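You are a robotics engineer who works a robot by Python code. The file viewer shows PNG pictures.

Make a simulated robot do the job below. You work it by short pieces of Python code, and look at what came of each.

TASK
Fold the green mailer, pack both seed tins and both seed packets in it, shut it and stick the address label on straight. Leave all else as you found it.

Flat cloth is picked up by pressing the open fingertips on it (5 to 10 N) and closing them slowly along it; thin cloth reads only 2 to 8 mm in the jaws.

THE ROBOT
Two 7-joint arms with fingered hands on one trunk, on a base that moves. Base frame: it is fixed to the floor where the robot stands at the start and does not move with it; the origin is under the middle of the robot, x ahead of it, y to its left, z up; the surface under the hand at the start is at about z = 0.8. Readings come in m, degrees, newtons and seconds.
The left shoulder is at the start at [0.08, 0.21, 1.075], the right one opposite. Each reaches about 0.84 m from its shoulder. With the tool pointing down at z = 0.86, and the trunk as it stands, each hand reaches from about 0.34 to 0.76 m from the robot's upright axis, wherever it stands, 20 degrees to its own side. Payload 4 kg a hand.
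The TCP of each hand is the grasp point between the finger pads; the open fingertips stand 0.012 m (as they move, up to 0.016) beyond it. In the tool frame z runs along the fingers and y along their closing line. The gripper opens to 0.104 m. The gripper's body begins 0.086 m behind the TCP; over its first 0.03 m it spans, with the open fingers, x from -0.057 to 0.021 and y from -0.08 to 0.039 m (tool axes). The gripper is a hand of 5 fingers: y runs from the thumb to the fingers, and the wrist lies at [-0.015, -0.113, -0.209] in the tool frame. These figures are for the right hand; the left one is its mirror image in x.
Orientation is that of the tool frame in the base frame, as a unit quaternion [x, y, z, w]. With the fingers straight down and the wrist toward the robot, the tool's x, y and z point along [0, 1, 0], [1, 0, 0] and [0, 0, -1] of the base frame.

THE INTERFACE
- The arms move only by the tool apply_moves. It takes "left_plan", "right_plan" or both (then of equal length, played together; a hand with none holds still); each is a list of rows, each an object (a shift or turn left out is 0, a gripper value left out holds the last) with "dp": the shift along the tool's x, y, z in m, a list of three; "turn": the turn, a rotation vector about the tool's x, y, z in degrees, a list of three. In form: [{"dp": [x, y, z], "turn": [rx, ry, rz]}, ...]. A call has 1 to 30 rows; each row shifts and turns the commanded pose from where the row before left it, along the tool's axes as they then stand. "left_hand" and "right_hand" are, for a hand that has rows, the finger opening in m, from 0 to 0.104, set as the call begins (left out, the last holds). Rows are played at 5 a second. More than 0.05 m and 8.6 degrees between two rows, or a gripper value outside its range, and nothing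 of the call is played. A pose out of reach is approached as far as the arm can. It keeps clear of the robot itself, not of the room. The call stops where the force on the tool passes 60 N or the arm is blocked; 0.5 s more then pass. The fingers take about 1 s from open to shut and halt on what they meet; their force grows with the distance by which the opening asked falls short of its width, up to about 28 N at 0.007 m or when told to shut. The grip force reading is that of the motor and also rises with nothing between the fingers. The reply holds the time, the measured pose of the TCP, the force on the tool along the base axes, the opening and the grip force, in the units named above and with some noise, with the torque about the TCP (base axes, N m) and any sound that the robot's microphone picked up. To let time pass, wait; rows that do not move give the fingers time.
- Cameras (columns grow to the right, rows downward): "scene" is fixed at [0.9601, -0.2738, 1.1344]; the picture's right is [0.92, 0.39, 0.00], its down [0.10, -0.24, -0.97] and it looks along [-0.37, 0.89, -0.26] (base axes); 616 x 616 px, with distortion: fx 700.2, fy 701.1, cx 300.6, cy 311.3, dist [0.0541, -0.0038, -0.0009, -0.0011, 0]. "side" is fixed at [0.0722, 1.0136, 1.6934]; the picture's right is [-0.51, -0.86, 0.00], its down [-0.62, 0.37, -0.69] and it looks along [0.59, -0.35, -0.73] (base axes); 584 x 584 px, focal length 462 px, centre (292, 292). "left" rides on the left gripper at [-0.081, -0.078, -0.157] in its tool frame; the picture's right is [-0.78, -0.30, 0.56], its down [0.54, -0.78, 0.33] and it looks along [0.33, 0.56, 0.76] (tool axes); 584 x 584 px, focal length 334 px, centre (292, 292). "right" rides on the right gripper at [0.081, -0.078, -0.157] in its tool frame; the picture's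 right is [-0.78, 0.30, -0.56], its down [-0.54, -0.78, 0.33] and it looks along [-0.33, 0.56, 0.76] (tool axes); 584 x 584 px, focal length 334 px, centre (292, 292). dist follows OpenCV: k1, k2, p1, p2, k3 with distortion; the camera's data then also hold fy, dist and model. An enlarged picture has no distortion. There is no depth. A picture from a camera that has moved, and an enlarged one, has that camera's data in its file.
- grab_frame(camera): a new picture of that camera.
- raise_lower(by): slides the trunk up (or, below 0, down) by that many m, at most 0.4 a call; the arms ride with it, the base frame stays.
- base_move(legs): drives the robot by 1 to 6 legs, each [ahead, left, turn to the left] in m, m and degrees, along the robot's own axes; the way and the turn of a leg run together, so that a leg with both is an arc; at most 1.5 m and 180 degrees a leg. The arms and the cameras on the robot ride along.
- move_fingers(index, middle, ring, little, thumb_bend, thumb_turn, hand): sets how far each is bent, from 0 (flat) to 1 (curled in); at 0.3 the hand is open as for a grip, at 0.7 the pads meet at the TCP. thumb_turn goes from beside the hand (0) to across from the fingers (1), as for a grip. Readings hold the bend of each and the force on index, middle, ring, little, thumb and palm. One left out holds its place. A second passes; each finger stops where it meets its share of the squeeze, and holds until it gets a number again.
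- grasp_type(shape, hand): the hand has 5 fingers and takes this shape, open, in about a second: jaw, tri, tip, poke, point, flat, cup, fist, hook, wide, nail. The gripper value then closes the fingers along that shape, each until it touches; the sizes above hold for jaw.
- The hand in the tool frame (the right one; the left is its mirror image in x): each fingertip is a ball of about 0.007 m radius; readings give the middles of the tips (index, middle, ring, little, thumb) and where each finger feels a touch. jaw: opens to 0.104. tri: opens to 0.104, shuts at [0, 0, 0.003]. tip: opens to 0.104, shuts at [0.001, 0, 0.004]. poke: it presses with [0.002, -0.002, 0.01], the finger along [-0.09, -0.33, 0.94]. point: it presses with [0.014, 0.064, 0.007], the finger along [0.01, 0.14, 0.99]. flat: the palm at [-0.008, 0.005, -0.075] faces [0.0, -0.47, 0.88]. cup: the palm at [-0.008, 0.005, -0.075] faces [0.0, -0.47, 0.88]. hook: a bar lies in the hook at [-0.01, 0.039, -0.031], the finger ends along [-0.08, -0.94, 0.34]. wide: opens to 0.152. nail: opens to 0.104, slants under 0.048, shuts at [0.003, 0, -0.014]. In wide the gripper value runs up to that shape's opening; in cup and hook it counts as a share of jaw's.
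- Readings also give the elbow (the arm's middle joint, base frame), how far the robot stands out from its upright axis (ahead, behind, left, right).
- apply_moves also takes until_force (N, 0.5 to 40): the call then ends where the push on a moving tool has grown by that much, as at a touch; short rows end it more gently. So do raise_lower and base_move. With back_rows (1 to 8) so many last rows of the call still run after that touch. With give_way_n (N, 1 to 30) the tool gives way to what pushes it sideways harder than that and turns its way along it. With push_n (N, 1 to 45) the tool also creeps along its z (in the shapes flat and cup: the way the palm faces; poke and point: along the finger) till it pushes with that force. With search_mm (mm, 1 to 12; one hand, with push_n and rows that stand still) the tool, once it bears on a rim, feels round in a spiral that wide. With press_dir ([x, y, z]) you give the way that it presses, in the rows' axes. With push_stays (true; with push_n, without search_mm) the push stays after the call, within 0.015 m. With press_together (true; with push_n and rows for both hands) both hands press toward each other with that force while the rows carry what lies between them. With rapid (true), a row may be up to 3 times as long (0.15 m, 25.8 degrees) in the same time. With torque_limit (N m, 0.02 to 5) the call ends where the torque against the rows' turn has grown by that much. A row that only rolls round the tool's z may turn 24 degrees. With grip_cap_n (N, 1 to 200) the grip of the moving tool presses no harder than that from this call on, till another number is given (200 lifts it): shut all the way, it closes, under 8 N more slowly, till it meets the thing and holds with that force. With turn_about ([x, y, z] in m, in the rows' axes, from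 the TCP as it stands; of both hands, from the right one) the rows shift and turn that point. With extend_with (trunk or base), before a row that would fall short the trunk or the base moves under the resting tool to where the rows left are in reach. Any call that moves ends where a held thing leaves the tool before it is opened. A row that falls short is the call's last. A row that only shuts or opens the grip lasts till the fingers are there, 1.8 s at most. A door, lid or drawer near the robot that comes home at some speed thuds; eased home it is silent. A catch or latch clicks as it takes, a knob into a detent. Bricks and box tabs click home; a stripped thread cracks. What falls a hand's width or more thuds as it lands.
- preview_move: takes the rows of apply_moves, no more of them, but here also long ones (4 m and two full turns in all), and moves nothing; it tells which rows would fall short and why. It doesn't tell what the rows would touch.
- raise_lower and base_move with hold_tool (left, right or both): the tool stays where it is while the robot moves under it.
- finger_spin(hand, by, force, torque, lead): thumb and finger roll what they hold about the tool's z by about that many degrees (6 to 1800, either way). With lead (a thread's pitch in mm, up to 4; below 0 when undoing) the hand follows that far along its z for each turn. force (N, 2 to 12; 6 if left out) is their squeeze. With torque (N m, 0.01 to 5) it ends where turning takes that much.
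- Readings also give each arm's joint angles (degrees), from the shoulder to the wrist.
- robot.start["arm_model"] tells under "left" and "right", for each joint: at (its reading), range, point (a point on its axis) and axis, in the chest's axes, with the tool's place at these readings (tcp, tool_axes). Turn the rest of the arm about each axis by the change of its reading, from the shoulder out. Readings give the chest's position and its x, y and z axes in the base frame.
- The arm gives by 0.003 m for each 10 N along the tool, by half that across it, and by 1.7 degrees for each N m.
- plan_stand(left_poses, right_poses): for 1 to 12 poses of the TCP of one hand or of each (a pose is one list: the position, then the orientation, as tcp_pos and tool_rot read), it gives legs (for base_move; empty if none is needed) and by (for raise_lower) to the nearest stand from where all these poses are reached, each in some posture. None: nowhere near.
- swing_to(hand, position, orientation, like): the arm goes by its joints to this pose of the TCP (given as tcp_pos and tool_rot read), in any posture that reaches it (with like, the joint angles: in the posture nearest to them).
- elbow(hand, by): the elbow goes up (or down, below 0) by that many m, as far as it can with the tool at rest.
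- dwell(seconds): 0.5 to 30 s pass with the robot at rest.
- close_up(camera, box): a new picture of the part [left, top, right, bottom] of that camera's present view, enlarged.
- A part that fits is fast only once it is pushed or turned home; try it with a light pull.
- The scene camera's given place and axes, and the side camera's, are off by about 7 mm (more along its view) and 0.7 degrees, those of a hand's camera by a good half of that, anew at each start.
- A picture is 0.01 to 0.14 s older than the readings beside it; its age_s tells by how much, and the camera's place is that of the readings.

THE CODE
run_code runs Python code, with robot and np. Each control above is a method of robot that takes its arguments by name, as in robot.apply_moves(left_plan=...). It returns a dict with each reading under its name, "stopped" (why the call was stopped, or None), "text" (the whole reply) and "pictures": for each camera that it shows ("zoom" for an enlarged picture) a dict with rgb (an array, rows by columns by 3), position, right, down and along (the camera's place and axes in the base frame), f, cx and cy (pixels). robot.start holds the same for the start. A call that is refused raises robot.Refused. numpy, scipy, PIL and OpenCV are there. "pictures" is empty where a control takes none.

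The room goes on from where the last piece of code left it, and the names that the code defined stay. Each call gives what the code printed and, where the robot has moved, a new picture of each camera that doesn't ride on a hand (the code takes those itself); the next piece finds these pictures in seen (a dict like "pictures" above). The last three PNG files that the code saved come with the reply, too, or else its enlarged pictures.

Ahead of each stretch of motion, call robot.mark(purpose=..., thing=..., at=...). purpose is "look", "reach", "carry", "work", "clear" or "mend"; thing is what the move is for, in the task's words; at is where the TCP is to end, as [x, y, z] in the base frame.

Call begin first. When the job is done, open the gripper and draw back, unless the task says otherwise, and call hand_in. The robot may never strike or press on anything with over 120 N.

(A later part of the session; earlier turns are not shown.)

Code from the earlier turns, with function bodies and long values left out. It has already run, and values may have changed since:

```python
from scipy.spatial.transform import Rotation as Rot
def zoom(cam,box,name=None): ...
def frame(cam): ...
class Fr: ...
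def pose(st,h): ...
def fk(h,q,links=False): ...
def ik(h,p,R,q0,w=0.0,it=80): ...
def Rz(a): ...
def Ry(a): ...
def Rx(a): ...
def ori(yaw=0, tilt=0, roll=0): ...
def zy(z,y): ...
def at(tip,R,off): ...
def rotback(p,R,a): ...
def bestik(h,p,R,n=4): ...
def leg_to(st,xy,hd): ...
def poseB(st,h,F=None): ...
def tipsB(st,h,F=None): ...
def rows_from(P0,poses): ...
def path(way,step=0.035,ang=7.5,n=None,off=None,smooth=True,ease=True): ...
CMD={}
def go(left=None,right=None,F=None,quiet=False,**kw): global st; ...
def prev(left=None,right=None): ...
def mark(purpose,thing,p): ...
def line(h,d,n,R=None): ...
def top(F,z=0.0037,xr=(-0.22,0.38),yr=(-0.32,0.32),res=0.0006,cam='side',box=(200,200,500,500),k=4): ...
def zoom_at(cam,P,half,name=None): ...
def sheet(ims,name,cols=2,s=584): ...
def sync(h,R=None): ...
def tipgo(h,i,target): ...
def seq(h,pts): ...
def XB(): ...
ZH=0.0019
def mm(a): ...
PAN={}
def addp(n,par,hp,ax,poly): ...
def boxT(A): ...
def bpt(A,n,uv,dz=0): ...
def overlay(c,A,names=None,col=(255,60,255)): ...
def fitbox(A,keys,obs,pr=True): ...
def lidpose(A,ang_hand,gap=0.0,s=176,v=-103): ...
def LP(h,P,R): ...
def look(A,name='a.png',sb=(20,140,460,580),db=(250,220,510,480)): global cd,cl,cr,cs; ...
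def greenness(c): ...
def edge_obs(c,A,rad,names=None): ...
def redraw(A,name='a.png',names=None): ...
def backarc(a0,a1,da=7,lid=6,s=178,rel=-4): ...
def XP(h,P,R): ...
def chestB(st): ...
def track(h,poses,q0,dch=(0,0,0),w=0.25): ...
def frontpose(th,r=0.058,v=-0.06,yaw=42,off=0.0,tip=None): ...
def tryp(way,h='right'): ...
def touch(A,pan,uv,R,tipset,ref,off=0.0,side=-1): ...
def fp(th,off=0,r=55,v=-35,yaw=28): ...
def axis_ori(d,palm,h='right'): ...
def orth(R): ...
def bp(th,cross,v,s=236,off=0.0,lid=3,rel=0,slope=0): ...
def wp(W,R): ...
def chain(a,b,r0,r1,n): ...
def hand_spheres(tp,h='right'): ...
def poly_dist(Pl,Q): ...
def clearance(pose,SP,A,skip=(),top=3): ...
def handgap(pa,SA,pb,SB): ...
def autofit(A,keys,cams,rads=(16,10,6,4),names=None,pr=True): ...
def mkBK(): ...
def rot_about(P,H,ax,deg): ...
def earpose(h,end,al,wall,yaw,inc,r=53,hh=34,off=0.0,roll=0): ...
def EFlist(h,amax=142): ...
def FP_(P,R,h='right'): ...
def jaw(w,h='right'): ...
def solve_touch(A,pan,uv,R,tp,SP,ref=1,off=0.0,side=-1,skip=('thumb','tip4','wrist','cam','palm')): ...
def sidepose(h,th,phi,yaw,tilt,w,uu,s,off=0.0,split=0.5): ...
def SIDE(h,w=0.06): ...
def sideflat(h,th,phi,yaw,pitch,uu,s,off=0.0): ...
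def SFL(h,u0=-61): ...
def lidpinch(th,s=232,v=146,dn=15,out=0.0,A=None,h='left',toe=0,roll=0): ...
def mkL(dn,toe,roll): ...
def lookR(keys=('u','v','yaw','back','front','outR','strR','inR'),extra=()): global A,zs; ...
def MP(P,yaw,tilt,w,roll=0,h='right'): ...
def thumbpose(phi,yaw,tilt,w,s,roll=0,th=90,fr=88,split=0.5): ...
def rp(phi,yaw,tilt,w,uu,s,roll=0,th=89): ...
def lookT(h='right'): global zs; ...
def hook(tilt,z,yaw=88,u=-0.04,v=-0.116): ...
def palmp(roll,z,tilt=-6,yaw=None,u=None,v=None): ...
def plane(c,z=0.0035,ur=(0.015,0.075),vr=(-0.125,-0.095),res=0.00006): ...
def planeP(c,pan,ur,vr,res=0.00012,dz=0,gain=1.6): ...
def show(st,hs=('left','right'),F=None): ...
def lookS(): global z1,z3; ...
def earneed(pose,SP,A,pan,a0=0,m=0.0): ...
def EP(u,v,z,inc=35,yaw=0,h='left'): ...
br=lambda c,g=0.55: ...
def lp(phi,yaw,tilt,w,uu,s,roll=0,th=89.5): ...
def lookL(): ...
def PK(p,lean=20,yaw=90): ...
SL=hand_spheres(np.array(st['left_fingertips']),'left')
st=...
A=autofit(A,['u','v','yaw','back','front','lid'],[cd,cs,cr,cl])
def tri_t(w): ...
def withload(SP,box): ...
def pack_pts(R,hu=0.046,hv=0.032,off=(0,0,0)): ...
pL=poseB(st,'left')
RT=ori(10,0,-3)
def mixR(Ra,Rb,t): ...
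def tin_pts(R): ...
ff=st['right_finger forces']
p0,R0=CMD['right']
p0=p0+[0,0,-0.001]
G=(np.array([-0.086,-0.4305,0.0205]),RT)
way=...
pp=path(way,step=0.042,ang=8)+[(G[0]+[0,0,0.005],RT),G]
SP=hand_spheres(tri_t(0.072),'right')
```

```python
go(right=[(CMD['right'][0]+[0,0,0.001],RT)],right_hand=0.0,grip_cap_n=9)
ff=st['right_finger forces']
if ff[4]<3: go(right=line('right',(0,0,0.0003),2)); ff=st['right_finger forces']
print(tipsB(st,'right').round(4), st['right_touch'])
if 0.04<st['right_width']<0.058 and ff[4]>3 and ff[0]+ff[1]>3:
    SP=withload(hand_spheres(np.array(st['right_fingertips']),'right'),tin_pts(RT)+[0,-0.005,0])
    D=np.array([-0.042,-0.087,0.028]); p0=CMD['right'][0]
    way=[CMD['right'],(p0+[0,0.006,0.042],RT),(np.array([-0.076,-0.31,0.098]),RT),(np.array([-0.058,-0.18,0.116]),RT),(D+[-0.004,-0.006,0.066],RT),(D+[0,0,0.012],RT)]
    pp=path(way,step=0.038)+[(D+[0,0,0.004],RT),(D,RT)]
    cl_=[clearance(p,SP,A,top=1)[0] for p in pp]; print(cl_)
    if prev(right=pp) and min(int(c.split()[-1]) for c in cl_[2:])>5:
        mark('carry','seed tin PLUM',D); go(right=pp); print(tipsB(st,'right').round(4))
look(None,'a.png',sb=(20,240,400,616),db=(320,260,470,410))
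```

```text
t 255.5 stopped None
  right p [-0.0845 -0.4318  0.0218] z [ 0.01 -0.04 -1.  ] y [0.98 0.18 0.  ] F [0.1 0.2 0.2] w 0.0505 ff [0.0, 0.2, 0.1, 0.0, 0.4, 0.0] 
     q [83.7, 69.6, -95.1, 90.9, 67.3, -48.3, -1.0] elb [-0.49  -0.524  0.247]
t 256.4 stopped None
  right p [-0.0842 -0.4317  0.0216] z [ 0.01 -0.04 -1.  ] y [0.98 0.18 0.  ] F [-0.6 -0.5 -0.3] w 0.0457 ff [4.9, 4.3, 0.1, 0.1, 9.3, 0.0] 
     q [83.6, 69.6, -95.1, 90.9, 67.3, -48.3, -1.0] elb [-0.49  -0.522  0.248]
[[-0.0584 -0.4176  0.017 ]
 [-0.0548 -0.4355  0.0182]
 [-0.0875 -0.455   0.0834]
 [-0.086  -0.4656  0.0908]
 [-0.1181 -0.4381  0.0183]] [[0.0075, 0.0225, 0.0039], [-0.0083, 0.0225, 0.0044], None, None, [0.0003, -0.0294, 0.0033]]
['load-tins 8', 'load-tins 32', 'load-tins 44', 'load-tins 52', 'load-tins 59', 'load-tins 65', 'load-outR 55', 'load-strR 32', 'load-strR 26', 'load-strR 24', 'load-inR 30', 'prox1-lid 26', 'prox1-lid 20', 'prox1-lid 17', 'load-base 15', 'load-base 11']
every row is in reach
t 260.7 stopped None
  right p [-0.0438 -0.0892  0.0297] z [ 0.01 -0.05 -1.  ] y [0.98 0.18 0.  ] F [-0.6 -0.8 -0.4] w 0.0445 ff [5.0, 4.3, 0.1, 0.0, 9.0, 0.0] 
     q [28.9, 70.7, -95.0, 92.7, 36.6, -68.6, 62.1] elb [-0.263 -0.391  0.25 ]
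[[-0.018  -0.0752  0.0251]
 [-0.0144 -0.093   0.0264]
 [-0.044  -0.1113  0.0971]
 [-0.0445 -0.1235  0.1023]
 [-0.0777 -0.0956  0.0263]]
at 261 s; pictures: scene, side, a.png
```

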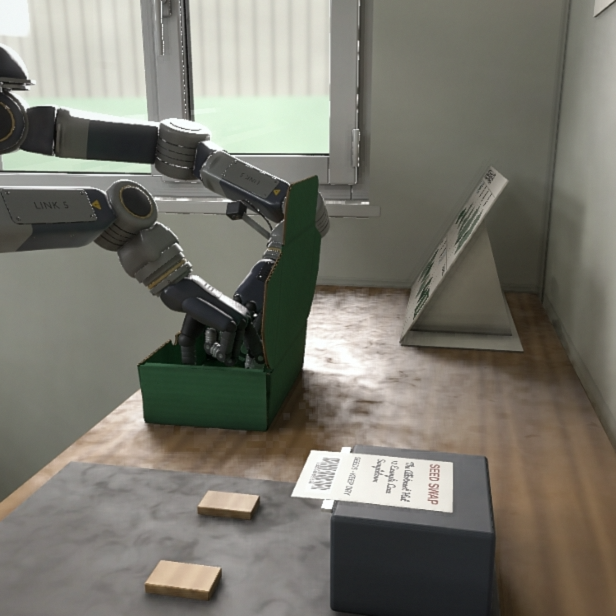

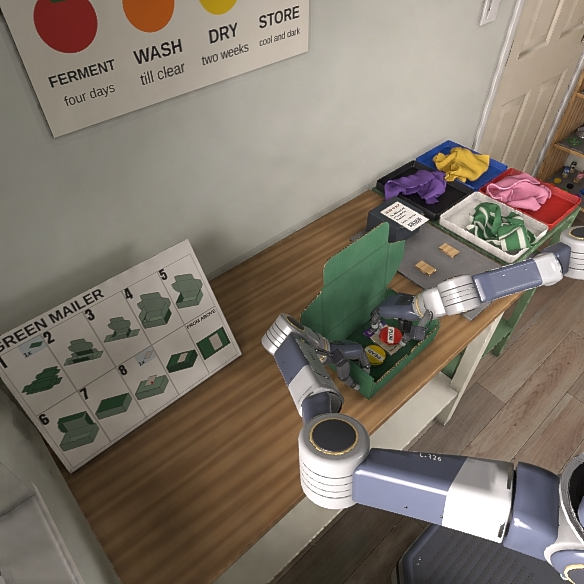

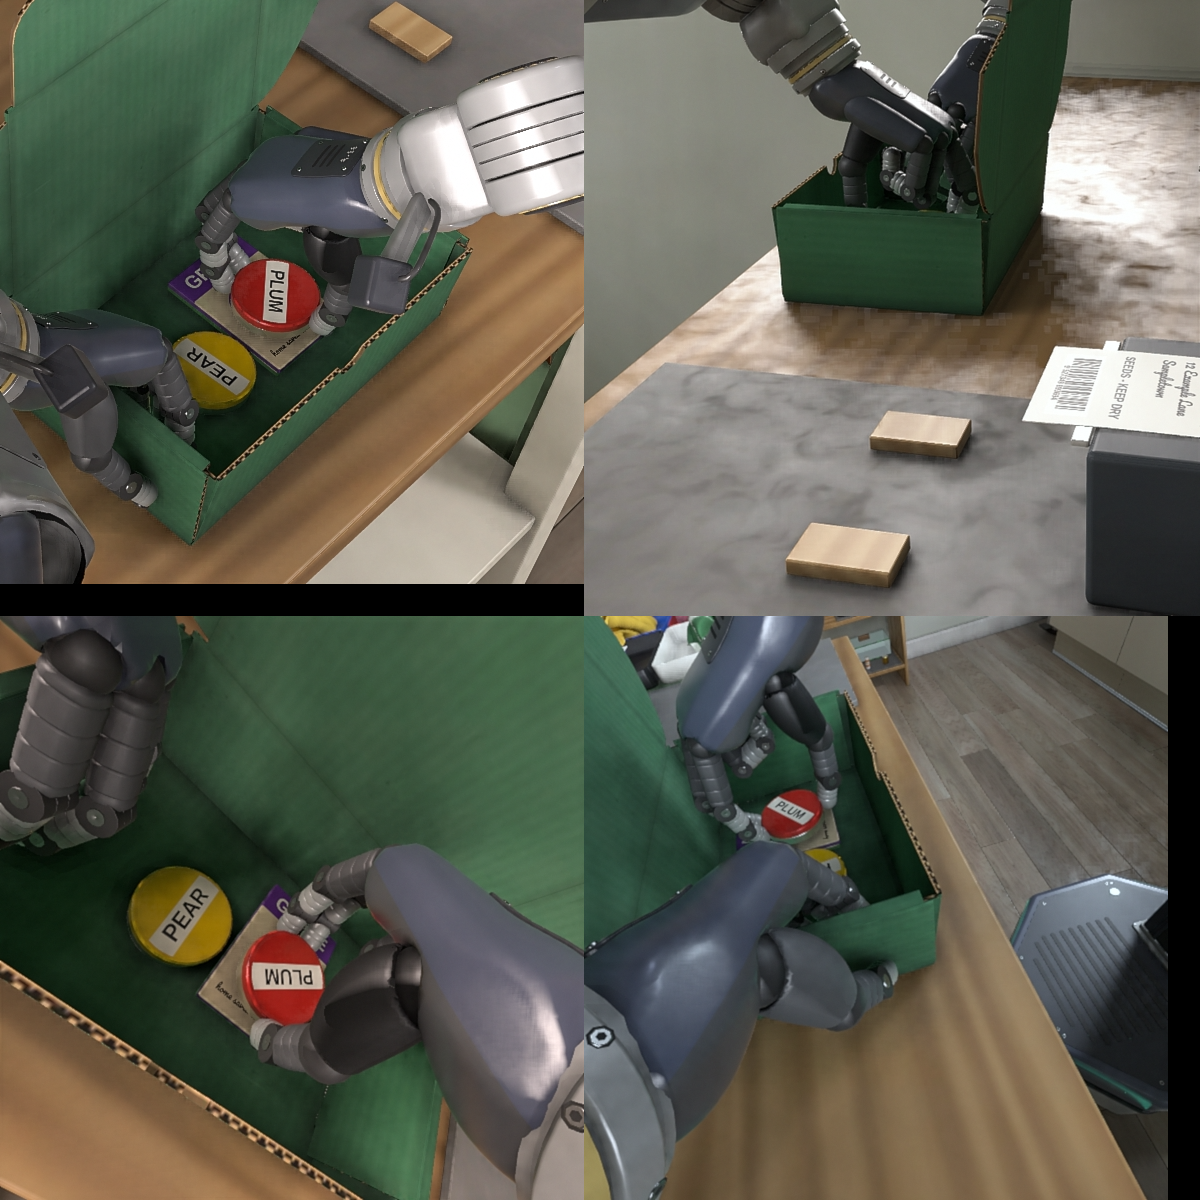

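```python
print(PAN['dustR'][:3],PAN['dustR'][3].round(4)); print(PAN['tuck'][:3],PAN['tuck'][3].round(4)); print(PAN['lid'][:3],PAN['lid'][3].round(4)); print(PAN['front'][3].round(4)); print(ZH)
cs=zoom('scene',(100,150,400,450)); cd=zoom('side',(280,210,460,390))
A=autofit(A,['u','v','yaw','back','front','lid','dustR','tuck'],[cd,cs,cr,cl]); X=Fr([A['u'],A['v'],0],A['yaw']); redraw(A)
```

```text
('lid', array([ 0.    , -0.107 ,  0.0019]), array([-1.,  0.,  0.])) [[ 0.148  -0.107   0.0019]
 [ 0.151  -0.121   0.0019]
 [ 0.165  -0.139   0.0019]
 [ 0.185  -0.155   0.0019]
 [ 0.208  -0.169   0.0019]
 [ 0.261  -0.169   0.0019]
 [ 0.282  -0.107   0.0019]]
('lid', array([0.2895, 0.    , 0.0019]), array([ 0., -1.,  0.])) [[ 0.2895 -0.1025  0.0019]
 [ 0.334  -0.1025  0.0019]
 [ 0.348  -0.097   0.0019]
 [ 0.3545 -0.082   0.0019]
 [ 0.3545  0.082   0.0019]
 [ 0.348   0.097   0.0019]
 [ 0.334   0.1025  0.0019]
 [ 0.2895  0.1025  0.0019]]
('back', array([0.145 , 0.    , 0.0019]), array([ 0., -1.,  0.])) [[ 0.145  -0.107   0.0019]
 [ 0.2895 -0.107   0.0019]
 [ 0.2895  0.107   0.0019]
 [ 0.145   0.107   0.0019]]
[[-0.074  -0.115   0.0019]
 [-0.145  -0.115   0.0019]
 [-0.145   0.115   0.0019]
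 [-0.074   0.115   0.0019]]
0.0019
fit u=-0.0409(0.2) v=-0.0524(0.4) yaw=1.4(0.1) back=84.7(0.5) front=86.4(0.3) lid=1.3(0.8) dustR=0.9(0.6) tuck=-1.3(0.8) n 265 med 0.5
at 261 s; pictures: a.png
```

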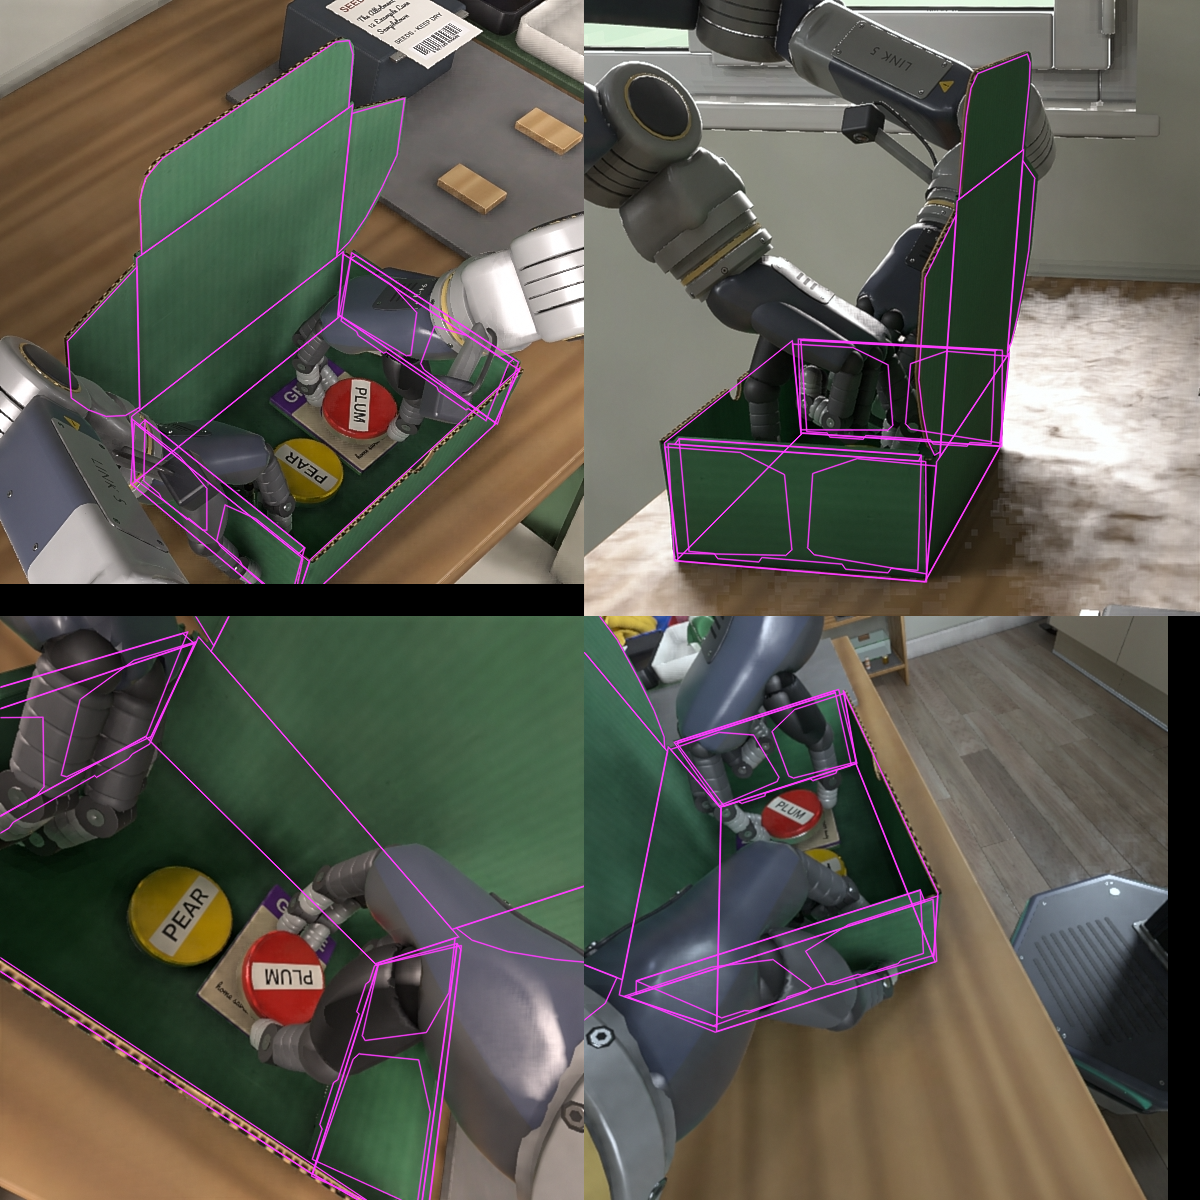

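```python
def dustpose(A,phi,head,inc,tp,h='right',r=46,s=226,lid=None,gap=0.009):
    sg=-1 if h=='right' else 1; n='dustR' if h=='right' else 'dustL'
    A2=dict(A); A2[n]=phi
    if lid is not None: A2['lid']=lid
    P=bpt(A2,n,(s,sg*(107+r)),-gap); R=EP(0,0,0,inc,0,h)[1]; R=Rz(sg*(90-head))@R
    nrm=boxT(A2)[n][0][:,2]          # points to the inner face
    T=tp[:2]@R.T; mid=T.mean(0); lead=(T@nrm).max()-mid@nrm
    return (P-mid-nrm*lead,R),A2
TP=tri_t(0.104); SP=hand_spheres(TP,'right'); pL=poseB(st,'left'); SL=hand_spheres(np.array(st['left_fingertips']),'left')
sched=[(-12,88),(0,88),(30,82),(60,70),(90,55),(120,38),(145,22),(160,12),(170,8)]
for inc in (15,30):
    q=st['right_joint angles']; print('inc',inc)
    for phi,hd in sched:
        P,A2=dustpose(A,phi,hd,inc,TP)
        r=track('right',[P]*3,q)[-1]; q=r[0]
        print(phi,X.inv(P[0]).round(3),clearance(P,SP,A2,skip=('tip0','tip1'),top=4),handgap(P,SP,pL,SL),q.round(0),round(r[1],3))
```

```text
inc 15
-12 [ 0.048 -0.151  0.151] ['dist0-dustR -6', 'dist0-lid 44', 'dist0-tuck 69', 'tip4-strR 75'] tip4/palm 225 [ 50.  40. -46.  73.  98. -61.  12.] 0.0
0 [ 0.039 -0.154  0.152] ['dist0-dustR -3', 'dist0-lid 45', 'dist0-tuck 70', 'tip4-strR 77'] tip4/palm 228 [ 47.  37. -38.  75.  92. -65.  13.] 0.0
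30 [ 0.015 -0.147  0.154] ['dist0-dustR 2', 'dist0-lid 46', 'dist0-tuck 71', 'tip4-strR 75'] tip4/palm 217 [ 50.  27. -36.  87.  82. -64.  20.] 0.0
60 [-0.003 -0.122  0.156] ['dist0-dustR 4', 'dist0-lid 45', 'dist3-strR 61', 'dist3-outR 62'] tip4/palm 185 [ 48.  13. -35. 103.  63. -56.  31.] 0.0
90 [-0.008 -0.086  0.156] ['dist0-dustR 6', 'dist0-lid 44', 'dist3-strR 47', 'dist3-inR 48'] tip4/palm 139 [ 38.   1. -37. 114.  29. -41.  54.] 0.0
120 [ 0.004 -0.048  0.156] ['dist0-dustR 7', 'dist0-lid 42', 'palm-strR 42', 'palm-inR 44'] tip4/palm 90 [ 21.   4. -45. 113. -32. -44. 113.] 0.0
145 [ 0.028 -0.022  0.156] ['dist0-dustR 7', 'dist0-lid 32', 'palm-front 50', 'palm-strR 57'] tip4/palm 63 [-18.  15. -22. 100. -57. -66. 138.] 0.0
160 [ 0.047 -0.01   0.155] ['dist0-dustR 8', 'dist0-lid 23', 'dist0-tuck 54', 'palm-front 55'] tip4/palm 61 [-45.  24.   6.  88. -71. -70. 143.] 0.0
170 [ 0.059 -0.006  0.154] ['dist0-dustR 8', 'dist0-lid 16', 'dist0-tuck 51', 'tip4-dustL 56'] thumb/palm 62 [-55.  29.  21.  81. -79. -69. 145.] 0.0
inc 30
-12 [ 0.047 -0.151  0.152] ['dist0-dustR -8', 'dist0-lid 41', 'dist0-tuck 66', 'tip4-strR 75'] tip4/palm 225 [ 54.  49. -58.  79.  89. -57.  20.] 0.0
0 [ 0.038 -0.154  0.153] ['dist0-dustR -4', 'dist0-lid 42', 'dist0-tuck 67', 'tip4-strR 77'] tip4/palm 228 [ 53.  45. -51.  81.  84. -62.  20.] 0.0
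30 [ 0.016 -0.147  0.155] ['dist0-dustR 2', 'dist0-lid 43', 'dist0-tuck 68', 'tip4-strR 75'] tip4/palm 217 [ 56.  37. -50.  93.  73. -63.  29.] 0.0
60 [-0.002 -0.123  0.156] ['dist0-dustR 4', 'dist0-lid 43', 'dist0-tuck 67', 'tip4-strR 74'] tip4/palm 186 [ 54.  24. -48. 108.  49. -62.  45.] 0.0
90 [-0.008 -0.088  0.157] ['dist0-dustR 5', 'dist0-lid 43', 'dist3-strR 61', 'dist3-inR 62'] tip4/palm 140 [ 41.  14. -48. 117.  15. -60.  69.] 0.0
120 [ 0.003 -0.05   0.157] ['dist0-dustR 6', 'dist0-lid 41', 'prox3-strR 63', 'dist0-tuck 63'] tip4/palm 91 [ 11.  15. -39. 115. -23. -68. 101.] 0.0
145 [ 0.027 -0.023  0.156] ['dist0-dustR 7', 'dist0-lid 32', 'dist0-tuck 57', 'palm-front 72'] tip4/palm 64 [-28.  23. -10. 101. -47. -79. 116.] 0.0
160 [ 0.046 -0.011  0.156] ['dist0-dustR 7', 'dist0-lid 22', 'dist0-tuck 52', 'tip4-dustL 71'] tip4/palm 61 [-53.  32.  19.  89. -65. -77. 121.] 0.0
170 [ 0.057 -0.006  0.155] ['dist0-dustR 7', 'dist0-lid 15', 'dist0-tuck 49', 'tip4-dustL 57'] tip4/palm 65 [-62.  39.  33.  82. -75. -73. 124.] 0.0
at 261 s; pictures: none, as the robot has not moved
```

```python
TP=tri_t(0.088); SP=hand_spheres(TP,'right')
sched=[(-14,86),(0,86),(30,82),(60,74),(90,66),(120,58),(145,52),(160,49),(172,48)]
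inc=28; q=st['right_joint angles']
for phi,hd in sched:
    P,A2=dustpose(A,phi,hd,inc,TP)
    r=track('right',[P]*3,q)[-1]; q=r[0]
    print(phi,X.inv(P[0]).round(3),clearance(P,SP,A2,skip=('tip0','tip1'),top=4),handgap(P,SP,pL,SL),q.round(0),round(r[1],3))
P0,_=dustpose(A,-18,86,inc,TP)
p0,R0=CMD['right']; p0=p0+[0,0,-0.002]; R1=P0[1]
way=[(p0,R0),(p0+[-0.002,-0.002,0.04],R0),(X([-0.010,-0.06,0.118]),mixR(R0,R1,0.12)),(X([-0.002,-0.15,0.14]),mixR(R0,R1,0.5)),(X([0.028,-0.212,0.15]),mixR(R0,R1,0.85)),(P0[0]+[0.002,-0.035,0],R1),P0]
pp=path(way,step=0.035,ang=8)
for p in pp: print(X.inv(p[0]).round(3),clearance(p,SP,A,top=3))
print(tryp([(p0,R0)]+pp))
```

```text
-14 [ 0.056 -0.149  0.152] ['dist0-dustR -6', 'dist0-lid 42', 'dist0-tuck 67', 'tip4-strR 74'] tip4/palm 222 [ 53.  49. -57.  78.  89. -55.  21.] 0.0
0 [ 0.046 -0.152  0.153] ['dist0-dustR -1', 'dist0-lid 42', 'dist0-tuck 68', 'tip4-strR 76'] tip4/palm 225 [ 52.  44. -50.  80.  83. -61.  21.] 0.0
30 [ 0.023 -0.148  0.155] ['dist0-dustR 3', 'dist0-lid 43', 'dist0-tuck 68', 'tip4-strR 75'] tip4/palm 218 [ 54.  37. -48.  90.  75. -62.  27.] 0.0
60 [ 0.004 -0.129  0.156] ['dist0-dustR 5', 'dist0-lid 42', 'dist0-tuck 67', 'tip4-strR 73'] tip4/palm 195 [ 54.  27. -47. 103.  58. -61.  39.] 0.0
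90 [-0.006 -0.101  0.157] ['dist0-dustR 7', 'dist0-lid 42', 'dist3-strR 64', 'dist3-outR 65'] tip4/palm 164 [ 48.  18. -45. 112.  40. -60.  50.] 0.0
120 [-0.003 -0.07   0.157] ['dist0-dustR 7', 'dist0-lid 39', 'dist3-strR 58', 'dist3-inR 59'] tip4/palm 128 [ 38.  14. -45. 115.  18. -57.  67.] 0.0
145 [ 0.009 -0.047  0.156] ['dist0-dustR 7', 'dist0-lid 30', 'dist0-tuck 55', 'prox3-strR 60'] tip4/palm 101 [ 25.  15. -42. 114.   1. -57.  82.] 0.0
160 [ 0.021 -0.036  0.156] ['dist0-dustR 6', 'dist0-lid 20', 'dist0-tuck 49', 'prox3-strR 62'] tip4/palm 88 [ 16.  16. -37. 111.  -6. -58.  88.] 0.0
172 [ 0.03  -0.031  0.155] ['dist0-dustR 5', 'dist0-lid 11', 'prox0-tuck 43', 'palm-strR 62'] tip4/palm 83 [ 10.  17. -31. 109.  -9. -58.  89.] 0.0
[-0.003 -0.035  0.046] ['prox1-lid 11', 'thumb-front 14', 'dist1-back 14']
[-0.005 -0.039  0.078] ['tip4-front 14', 'prox1-lid 16', 'dist1-back 25']
[-0.009 -0.053  0.11 ] ['prox1-lid 23', 'tip4-front 31', 'tip1-back 44']
[-0.01  -0.072  0.124] ['prox1-lid 24', 'prox1-dustR 33', 'tip4-front 43']
[-0.008 -0.099  0.131] ['prox1-dustR 23', 'prox1-lid 24', 'tip1-strR 46']
[-0.005 -0.128  0.136] ['prox1-dustR 20', 'tip0-lid 34', 'tip1-strR 52']
[-0.001 -0.154  0.141] ['prox1-dustR 19', 'tip0-lid 44', 'tip4-strR 65']
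[ 0.005 -0.179  0.145] ['tip0-dustR 22', 'tip0-lid 63', 'tip4-strR 83']
[ 0.015 -0.202  0.148] ['tip0-dustR 25', 'tip0-lid 83', 'tip4-strR 100']
[ 0.028 -0.212  0.15 ] ['tip0-dustR 31', 'tip0-lid 93', 'tip4-strR 109']
[ 0.056 -0.193  0.152] ['tip0-dustR 20', 'tip0-lid 77', 'tip4-strR 96']
[ 0.061 -0.163  0.152] ['dist0-dustR 15', 'tip0-lid 50', 'tip0-tuck 76']
[ 0.059 -0.147  0.152] ['prox2-dustR 10', 'tip0-lid 36', 'tip0-tuck 65']
every row is in reach
at 261 s; pictures: scene, side
```

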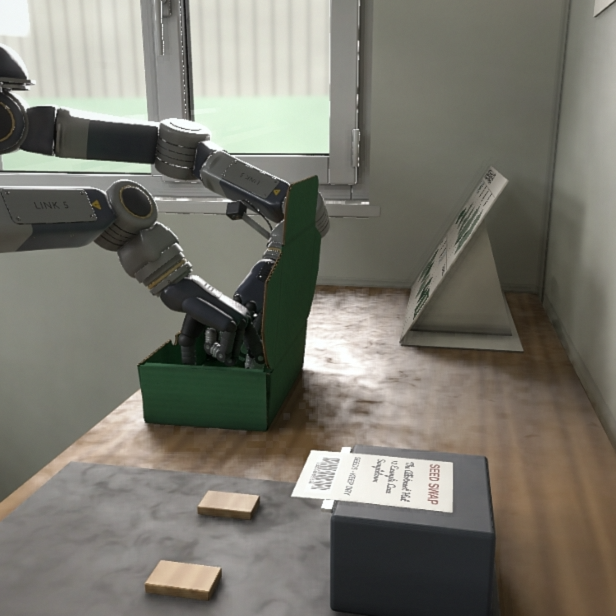

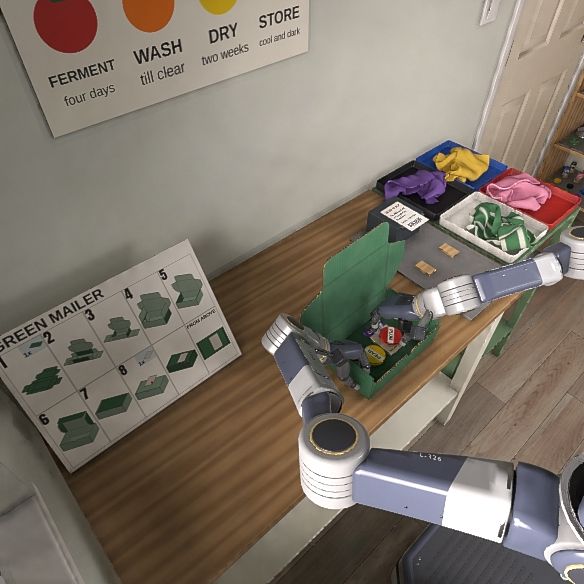

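```python
TP=tri_t(0.08); SP=hand_spheres(TP,'right')
P0,_=dustpose(A,-16,86,inc,TP); R1=P0[1]
way=[(p0,R0),(p0+[-0.003,-0.002,0.04],R0),(X([-0.010,-0.06,0.118]),mixR(R0,R1,0.12)),(X([0.0,-0.15,0.14]),mixR(R0,R1,0.5)),(X([0.032,-0.210,0.15]),mixR(R0,R1,0.85)),(P0[0]+[0.002,-0.033,0],R1),P0]
pp=[(p0,R0)]*2+path(way,step=0.035,ang=8)
print([clearance(p,SP,A,top=1)[0] for p in pp])
n=len(pp); lp=[CMD['left']]*(n-5)+line('left',(0,0,-0.0038),5)
mark('reach','right dust flap of the mailer',P0[0])
go(left=lp,right=pp,right_hand=0.08)
print(X.inv(tipsB(st,'right')).round(4))
look(A,'a.png',sb=(100,150,400,450),db=(280,210,460,390))
```

```text
['prox1-back 10', 'prox1-back 10', 'prox1-lid 13', 'tip4-front 17', 'prox1-lid 24', 'prox1-lid 25', 'prox1-dustR 24', 'prox1-dustR 20', 'prox1-dustR 17', 'dist0-dustR 23', 'tip0-dustR 24', 'tip0-dustR 29', 'tip0-dustR 18', 'tip0-dustR 14', 'prox2-dustR 10']
t 264.7 stopped None
  left p [-0.0854  0.0692  0.0267] z [-0.43 -0.04 -0.9 ] y [ 0.07 -1.    0.01] F [-1.3  1.2 11.4] w 0.0164 ff [4.4, 0.2, 1.8, 1.1, 7.9, 6.3] 
     q [24.7, 80.1, -105.9, 47.5, -41.3, 78.3, 113.6] elb [-0.246  0.322  0.306]
  right p [ 0.0228 -0.1985  0.1509] z [ 0.04  0.88 -0.47] y [ 1.   -0.04  0.  ] F [ 0.1 -0.6  0.7] w 0.0799 ff [0.0, 0.1, 0.0, 0.0, 0.0, 0.1] 
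     q [56.5, 54.1, -66.6, 77.2, 97.6, -49.1, 19.5] elb [-0.386 -0.448  0.169]
[[ 0.1069 -0.1433  0.1573]
 [ 0.1071 -0.1514  0.1414]
 [ 0.0488 -0.209   0.1548]
 [ 0.0467 -0.2187  0.1469]
 [ 0.0122 -0.1419  0.1489]]
at 265 s; pictures: scene, side, a.png
```

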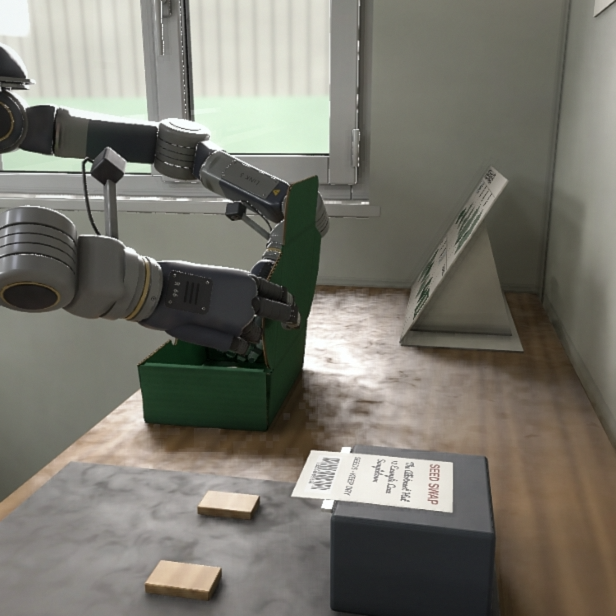

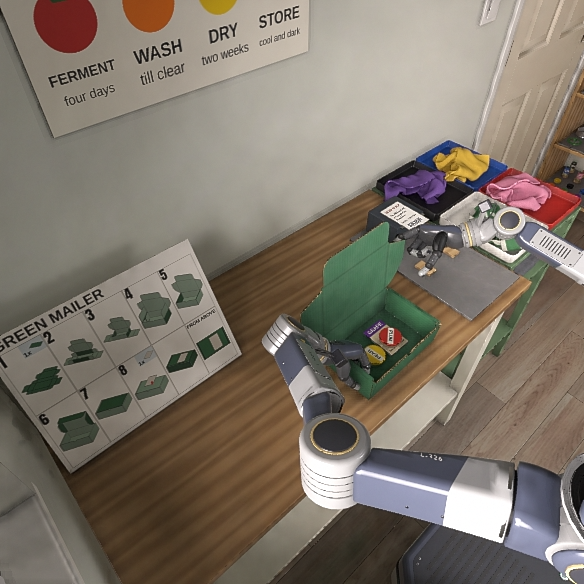

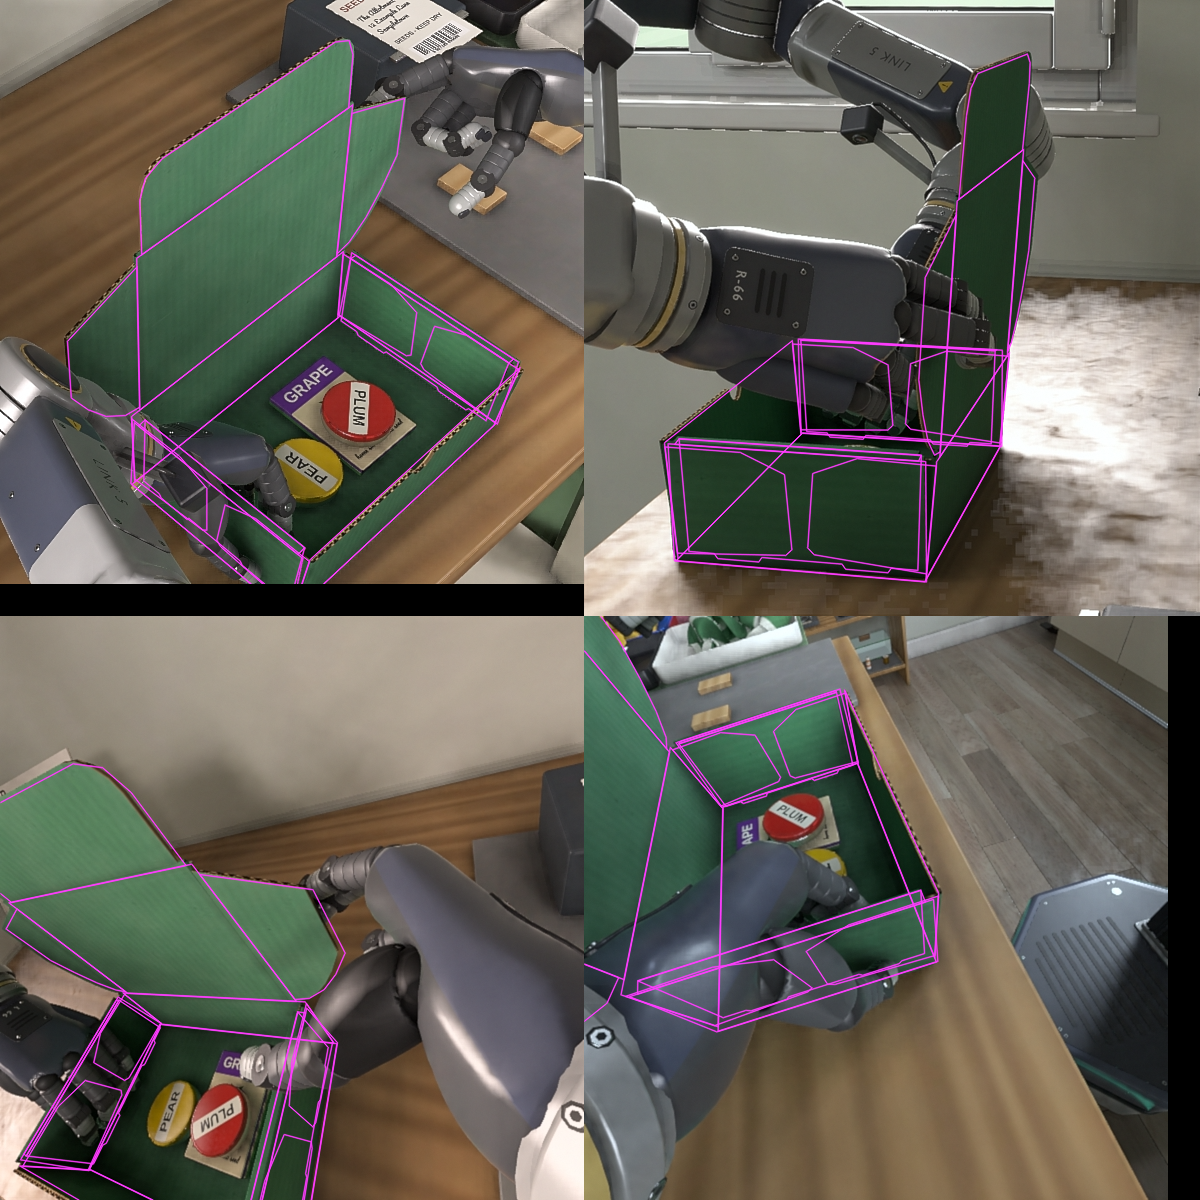

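```python
hd=lambda phi:np.interp(phi,[0,30,60,90,120,145,172],[86,82,74,66,58,52,48])
phis=[-10,0,10,20,31,42,54,66,78,88]
pp=[dustpose(A,f,hd(f),inc,TP,r=46 if f<50 else 44)[0] for f in phis]
lp=line('left',(0,0,-0.003),2); lp+=[lp[-1]]*(len(pp)-2)
mark('work','right dust flap of the mailer',pp[-1][0])
go(left=lp,right=pp)
print(X.inv(tipsB(st,'right')).round(4), st['right_touch'])
look(None,'a.png',sb=(100,150,400,450),db=(280,210,460,390))
A1=autofit(dict(A,dustR=85),['u','v','yaw','lid','dustR'],[cd,cs,cr,cl]); redraw(A1)
```

```text
t 267.2 stopped None
  left p [-0.0853  0.0695  0.0262] z [-0.43 -0.04 -0.9 ] y [ 0.07 -1.    0.01] F [-2.2  4.  17.6] w 0.0155 ff [4.1, 0.1, 2.2, 0.7, 8.9, 7.7] 
     q [24.9, 79.8, -105.8, 47.4, -41.3, 78.1, 113.2] elb [-0.247  0.323  0.304]
  right p [-0.0385 -0.1614  0.1579] z [ 0.34  0.82 -0.47] y [ 0.92 -0.38  0.01] F [ 3.3 -5.2  2.3] w 0.0794 ff [1.3, 3.8, 0.0, 0.0, 0.0, 0.0] 
     q [71.0, 40.1, -80.7, 110.5, 44.5, -43.2, 70.4] elb [-0.461 -0.431  0.118]
[[ 0.0468 -0.1216  0.1642]
 [ 0.0431 -0.1304  0.1492]
 [-0.0317 -0.1629  0.162 ]
 [-0.0371 -0.1714  0.1541]
 [-0.0433 -0.0874  0.1557]] [[0.0088, 0.042, 0.0058], [-0.0089, 0.0432, 0.0048], None, None, None]
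fit u=-0.0422(0.3) v=-0.0590(0.4) yaw=2.6(0.2) lid=12.2(0.5) dustR=56.6(1.0) n 165 med 1.22
dropped ['dustR']
fit u=-0.0415(0.2) v=-0.0591(0.5) yaw=2.0(0.2) lid=6.3(0.6) n 139 med 1.05
at 268 s; pictures: scene, side, a.png
```

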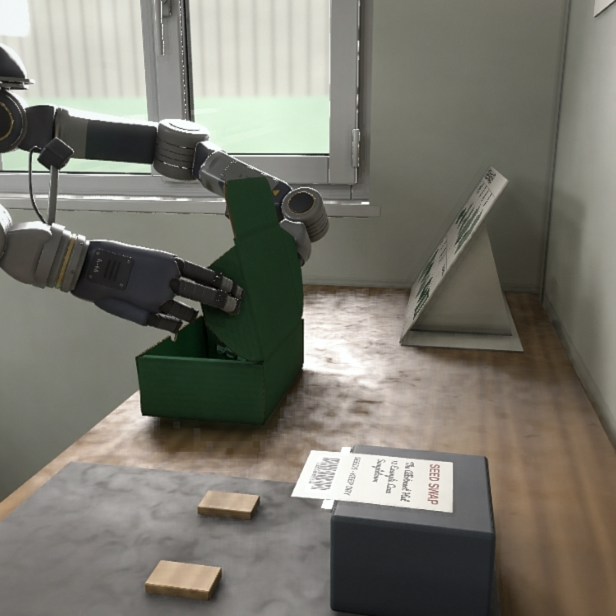

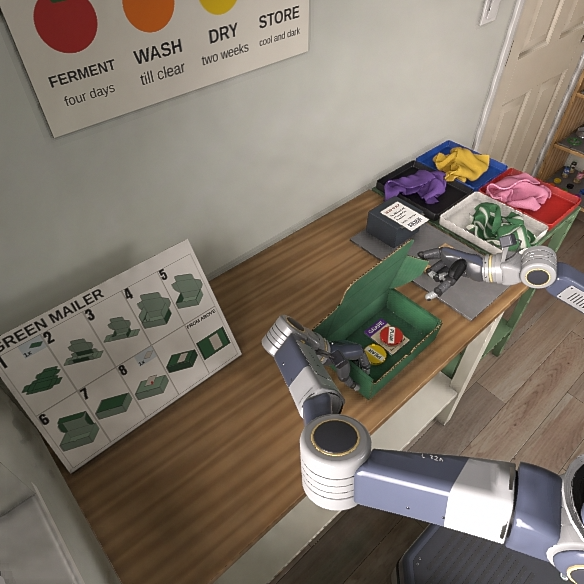

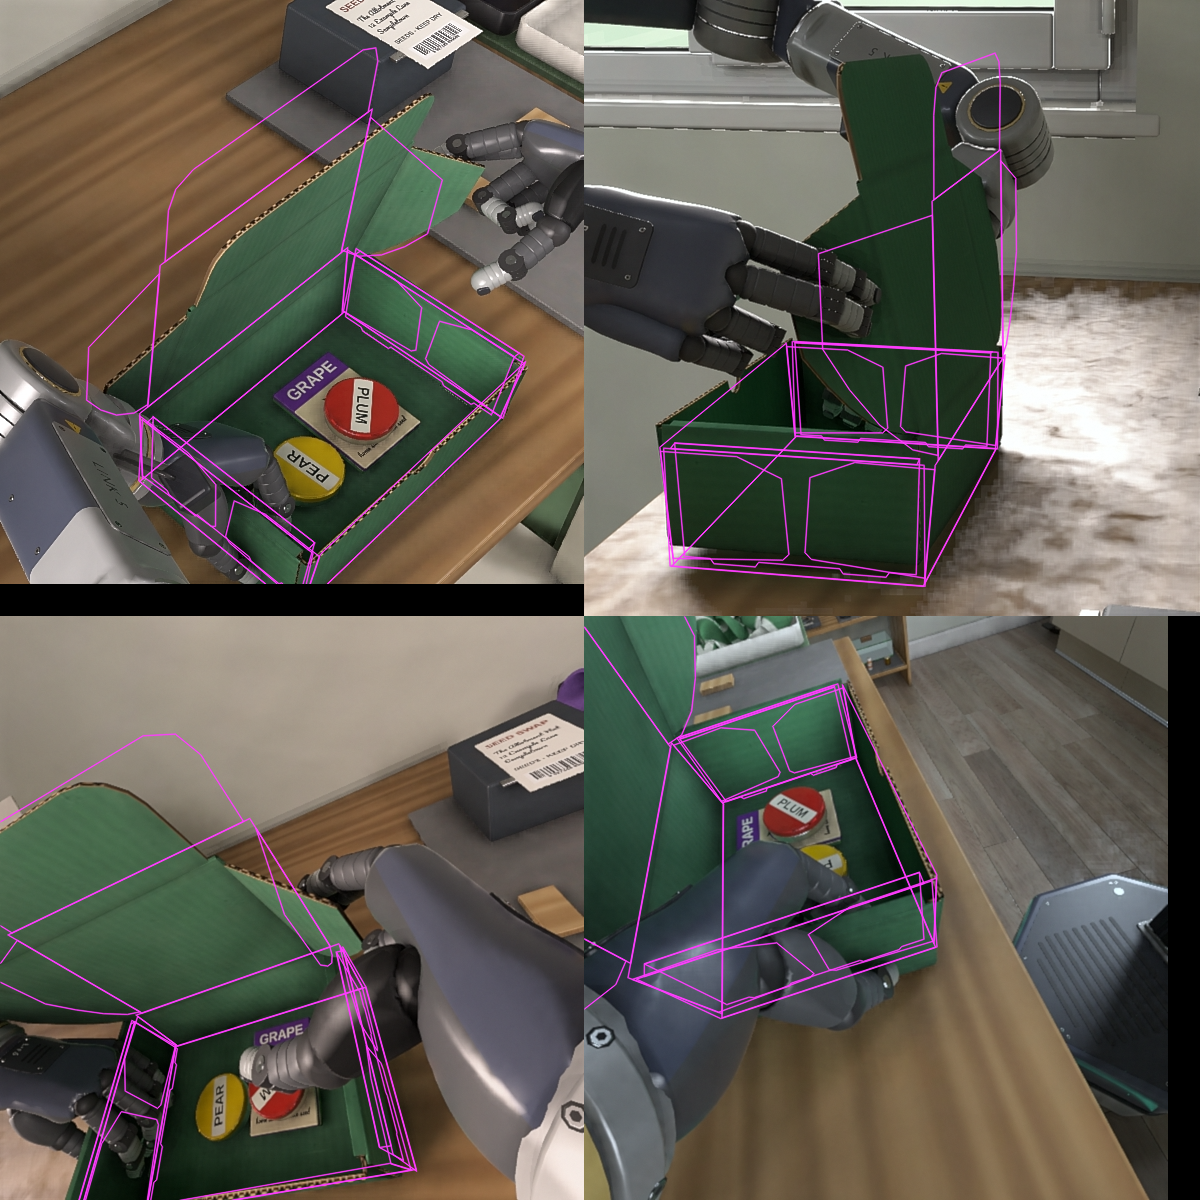

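```python
def boxT(A):
    T={}; Rb=Rz(A.get('yaw',0)); tb=np.array([A.get('u',0),A.get('v',0),A.get('z',0)])
    if A.get('roll',0):
        sg=np.sign(A['roll']); Q=Rx(-A['roll']); E=np.array([0,sg*0.117,0]); tb=tb+Rb@(E-Q@E); Rb=Rb@Q
    if A.get('pitch',0):
        sg=np.sign(A['pitch']); Q=Ry(-A['pitch']); E=np.array([-sg*0.075,0,0]); tb=tb+Rb@(E-Q@E); Rb=Rb@Q
    for n,(par,hp,ax,poly) in PAN.items():
        if par is None: T[n]=(Rb,tb)
        else:
            Rp,tp=T[par]; Q=Rot.from_rotvec(ax*np.radians(A.get(n,0))).as_matrix(); T[n]=(Rp@Q,tp+Rp@(hp-Q@hp))
    return T
A1=autofit(dict(A,dustR=55,lid=24,roll=2,u=-0.042),['u','v','yaw','roll','back','lid','dustR'],[cd,cs,cr,cl]); redraw(A1)
Rn,t=boxT(A1)['dustR']; print(((tipsB(st,'right')-t)@Rn).round(4))
```

```text
fit u=-0.0426(0.2) v=-0.0523(0.2) yaw=0.6(0.1) roll=2.0(0.1) back=90.3(0.5) lid=13.5(0.6) dustR=36.4(0.6) n 382 med 0.81
[[ 0.2311 -0.1245 -0.0073]
 [ 0.2171 -0.1354 -0.0065]
 [ 0.246  -0.2041  0.0292]
 [ 0.2393 -0.2149  0.0299]
 [ 0.2456 -0.1512  0.0846]]
at 268 s; pictures: a.png
```

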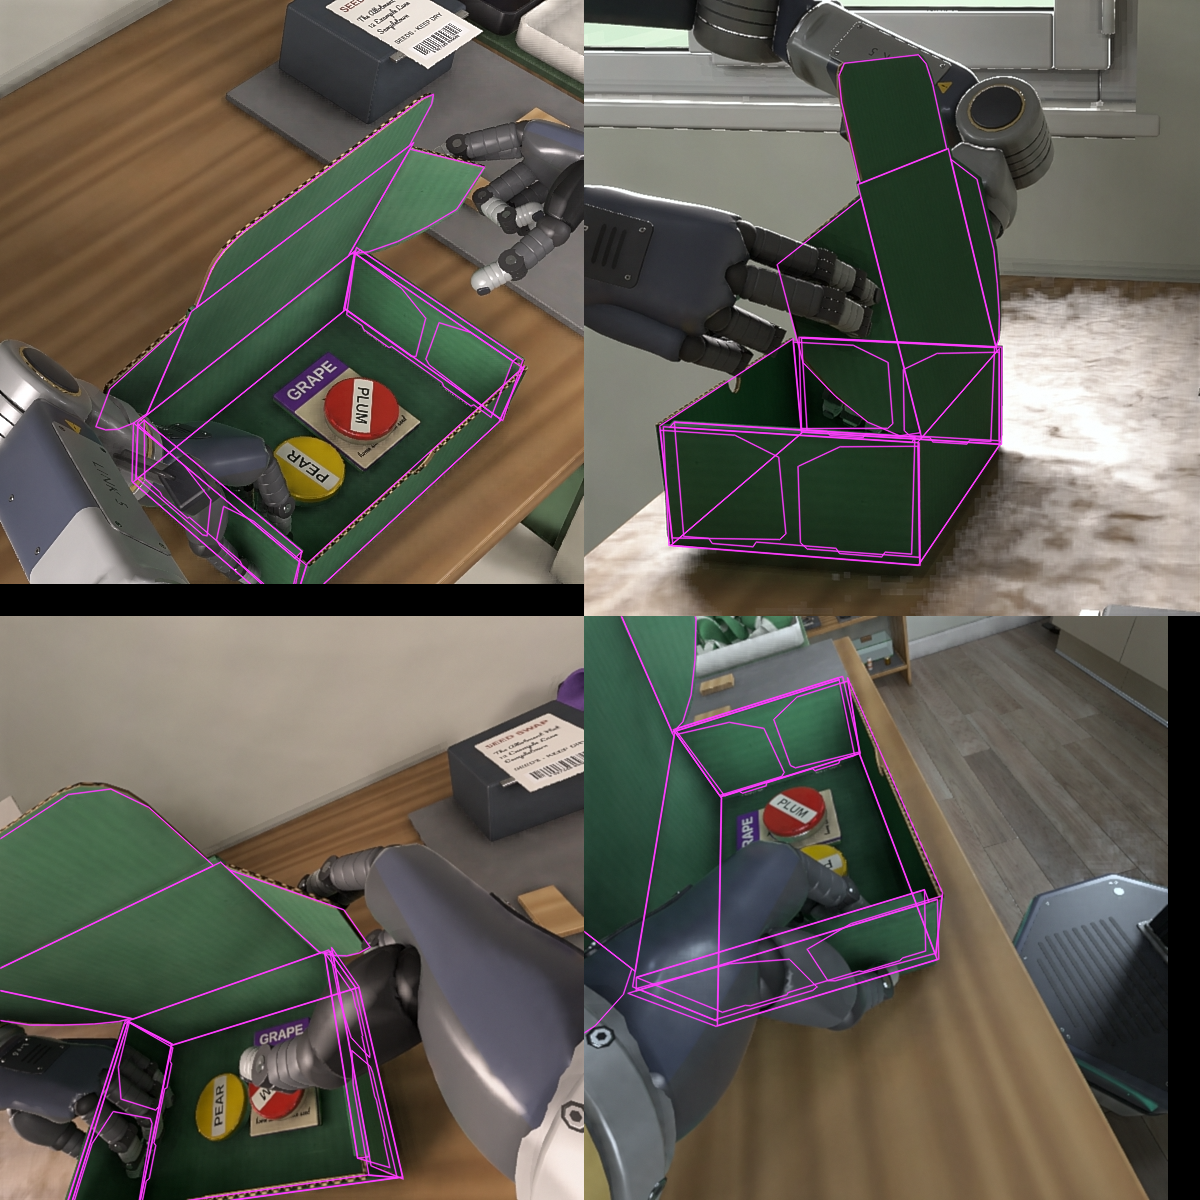

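```python
TPm=np.array(st['right_fingertips'])
Ab=dict(A1,roll=0.7,back=89.5)
wp=[dustpose(Ab,f,h_,inc,TPm,r=r_,s=s_,lid=l_)[0] for f,h_,r_,s_,l_ in ((34,68,34,217,11),(36,68,46,208,10),(52,67,47,207,9),(70,65,47,206,7),(90,62,46,205,4))]
print([X.inv(w[0]).round(3) for w in [CMD['right']]+wp])
pp=path([CMD['right']]+wp,step=0.009)
print(len(pp),clearance(wp[-1],SP,dict(Ab,dustR=90,lid=4),skip=('tip0','tip1'),top=4))
mark('work','right dust flap of the mailer',pp[-1][0])
go(right=pp); show(st,['left'])
look(None,'a.png',sb=(100,150,400,450),db=(280,210,460,390))
A2=autofit(dict(Ab,dustR=85,lid=6),['u','v','yaw','roll','back','lid','dustR'],[cd,cs,cr,cl]); redraw(A2)
Rn,t=boxT(A2)['dustR']; print(((tipsB(st,'right')-t)@Rn).round(4))
```

```text
[array([-0.   , -0.105,  0.157]), array([ 0.001, -0.124,  0.146]), array([-0.005, -0.133,  0.137]), array([-0.014, -0.127,  0.134]), array([-0.021, -0.115,  0.133]), array([-0.022, -0.099,  0.134])]
11 ['dist0-dustR 7', 'dist3-strR 38', 'dist3-outR 39', 'dist0-lid 41']
t 270.4 stopped None
  right p [-0.0628 -0.155   0.1344] z [ 0.4   0.79 -0.47] y [ 0.89 -0.45  0.  ] F [ 0.8 -3.3  0.9] w 0.08 ff [2.7, 0.1, 0.1, 0.0, 0.1, 0.0] 
     q [80.0, 28.5, -88.6, 115.5, 32.4, -45.0, 70.8] elb [-0.498 -0.385  0.086]
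t 270.4 stopped None
  left p [-0.0849  0.0685  0.026 ] z [-0.42 -0.03 -0.91] y [ 0.07 -1.    0.01] F [-1.5  0.1 15.2] w 0.0169 ff [3.5, 0.4, 2.3, 1.8, 8.6, 8.7] 
     q [24.5, 80.0, -105.9, 47.2, -41.4, 78.2, 113.2] elb [-0.249  0.323  0.305]
fit u=-0.0428(0.2) v=-0.0520(0.3) yaw=0.3(0.1) roll=0.4(0.0) back=89.8(0.5) lid=10.8(0.6) dustR=83.1(0.9) n 406 med 0.74
[[ 0.2178 -0.143  -0.0059]
 [ 0.2036 -0.1525 -0.0114]
 [ 0.2312 -0.2273 -0.0328]
 [ 0.2245 -0.2354 -0.04  ]
 [ 0.2271 -0.2264  0.0437]]
at 271 s; pictures: scene, side, a.png
```

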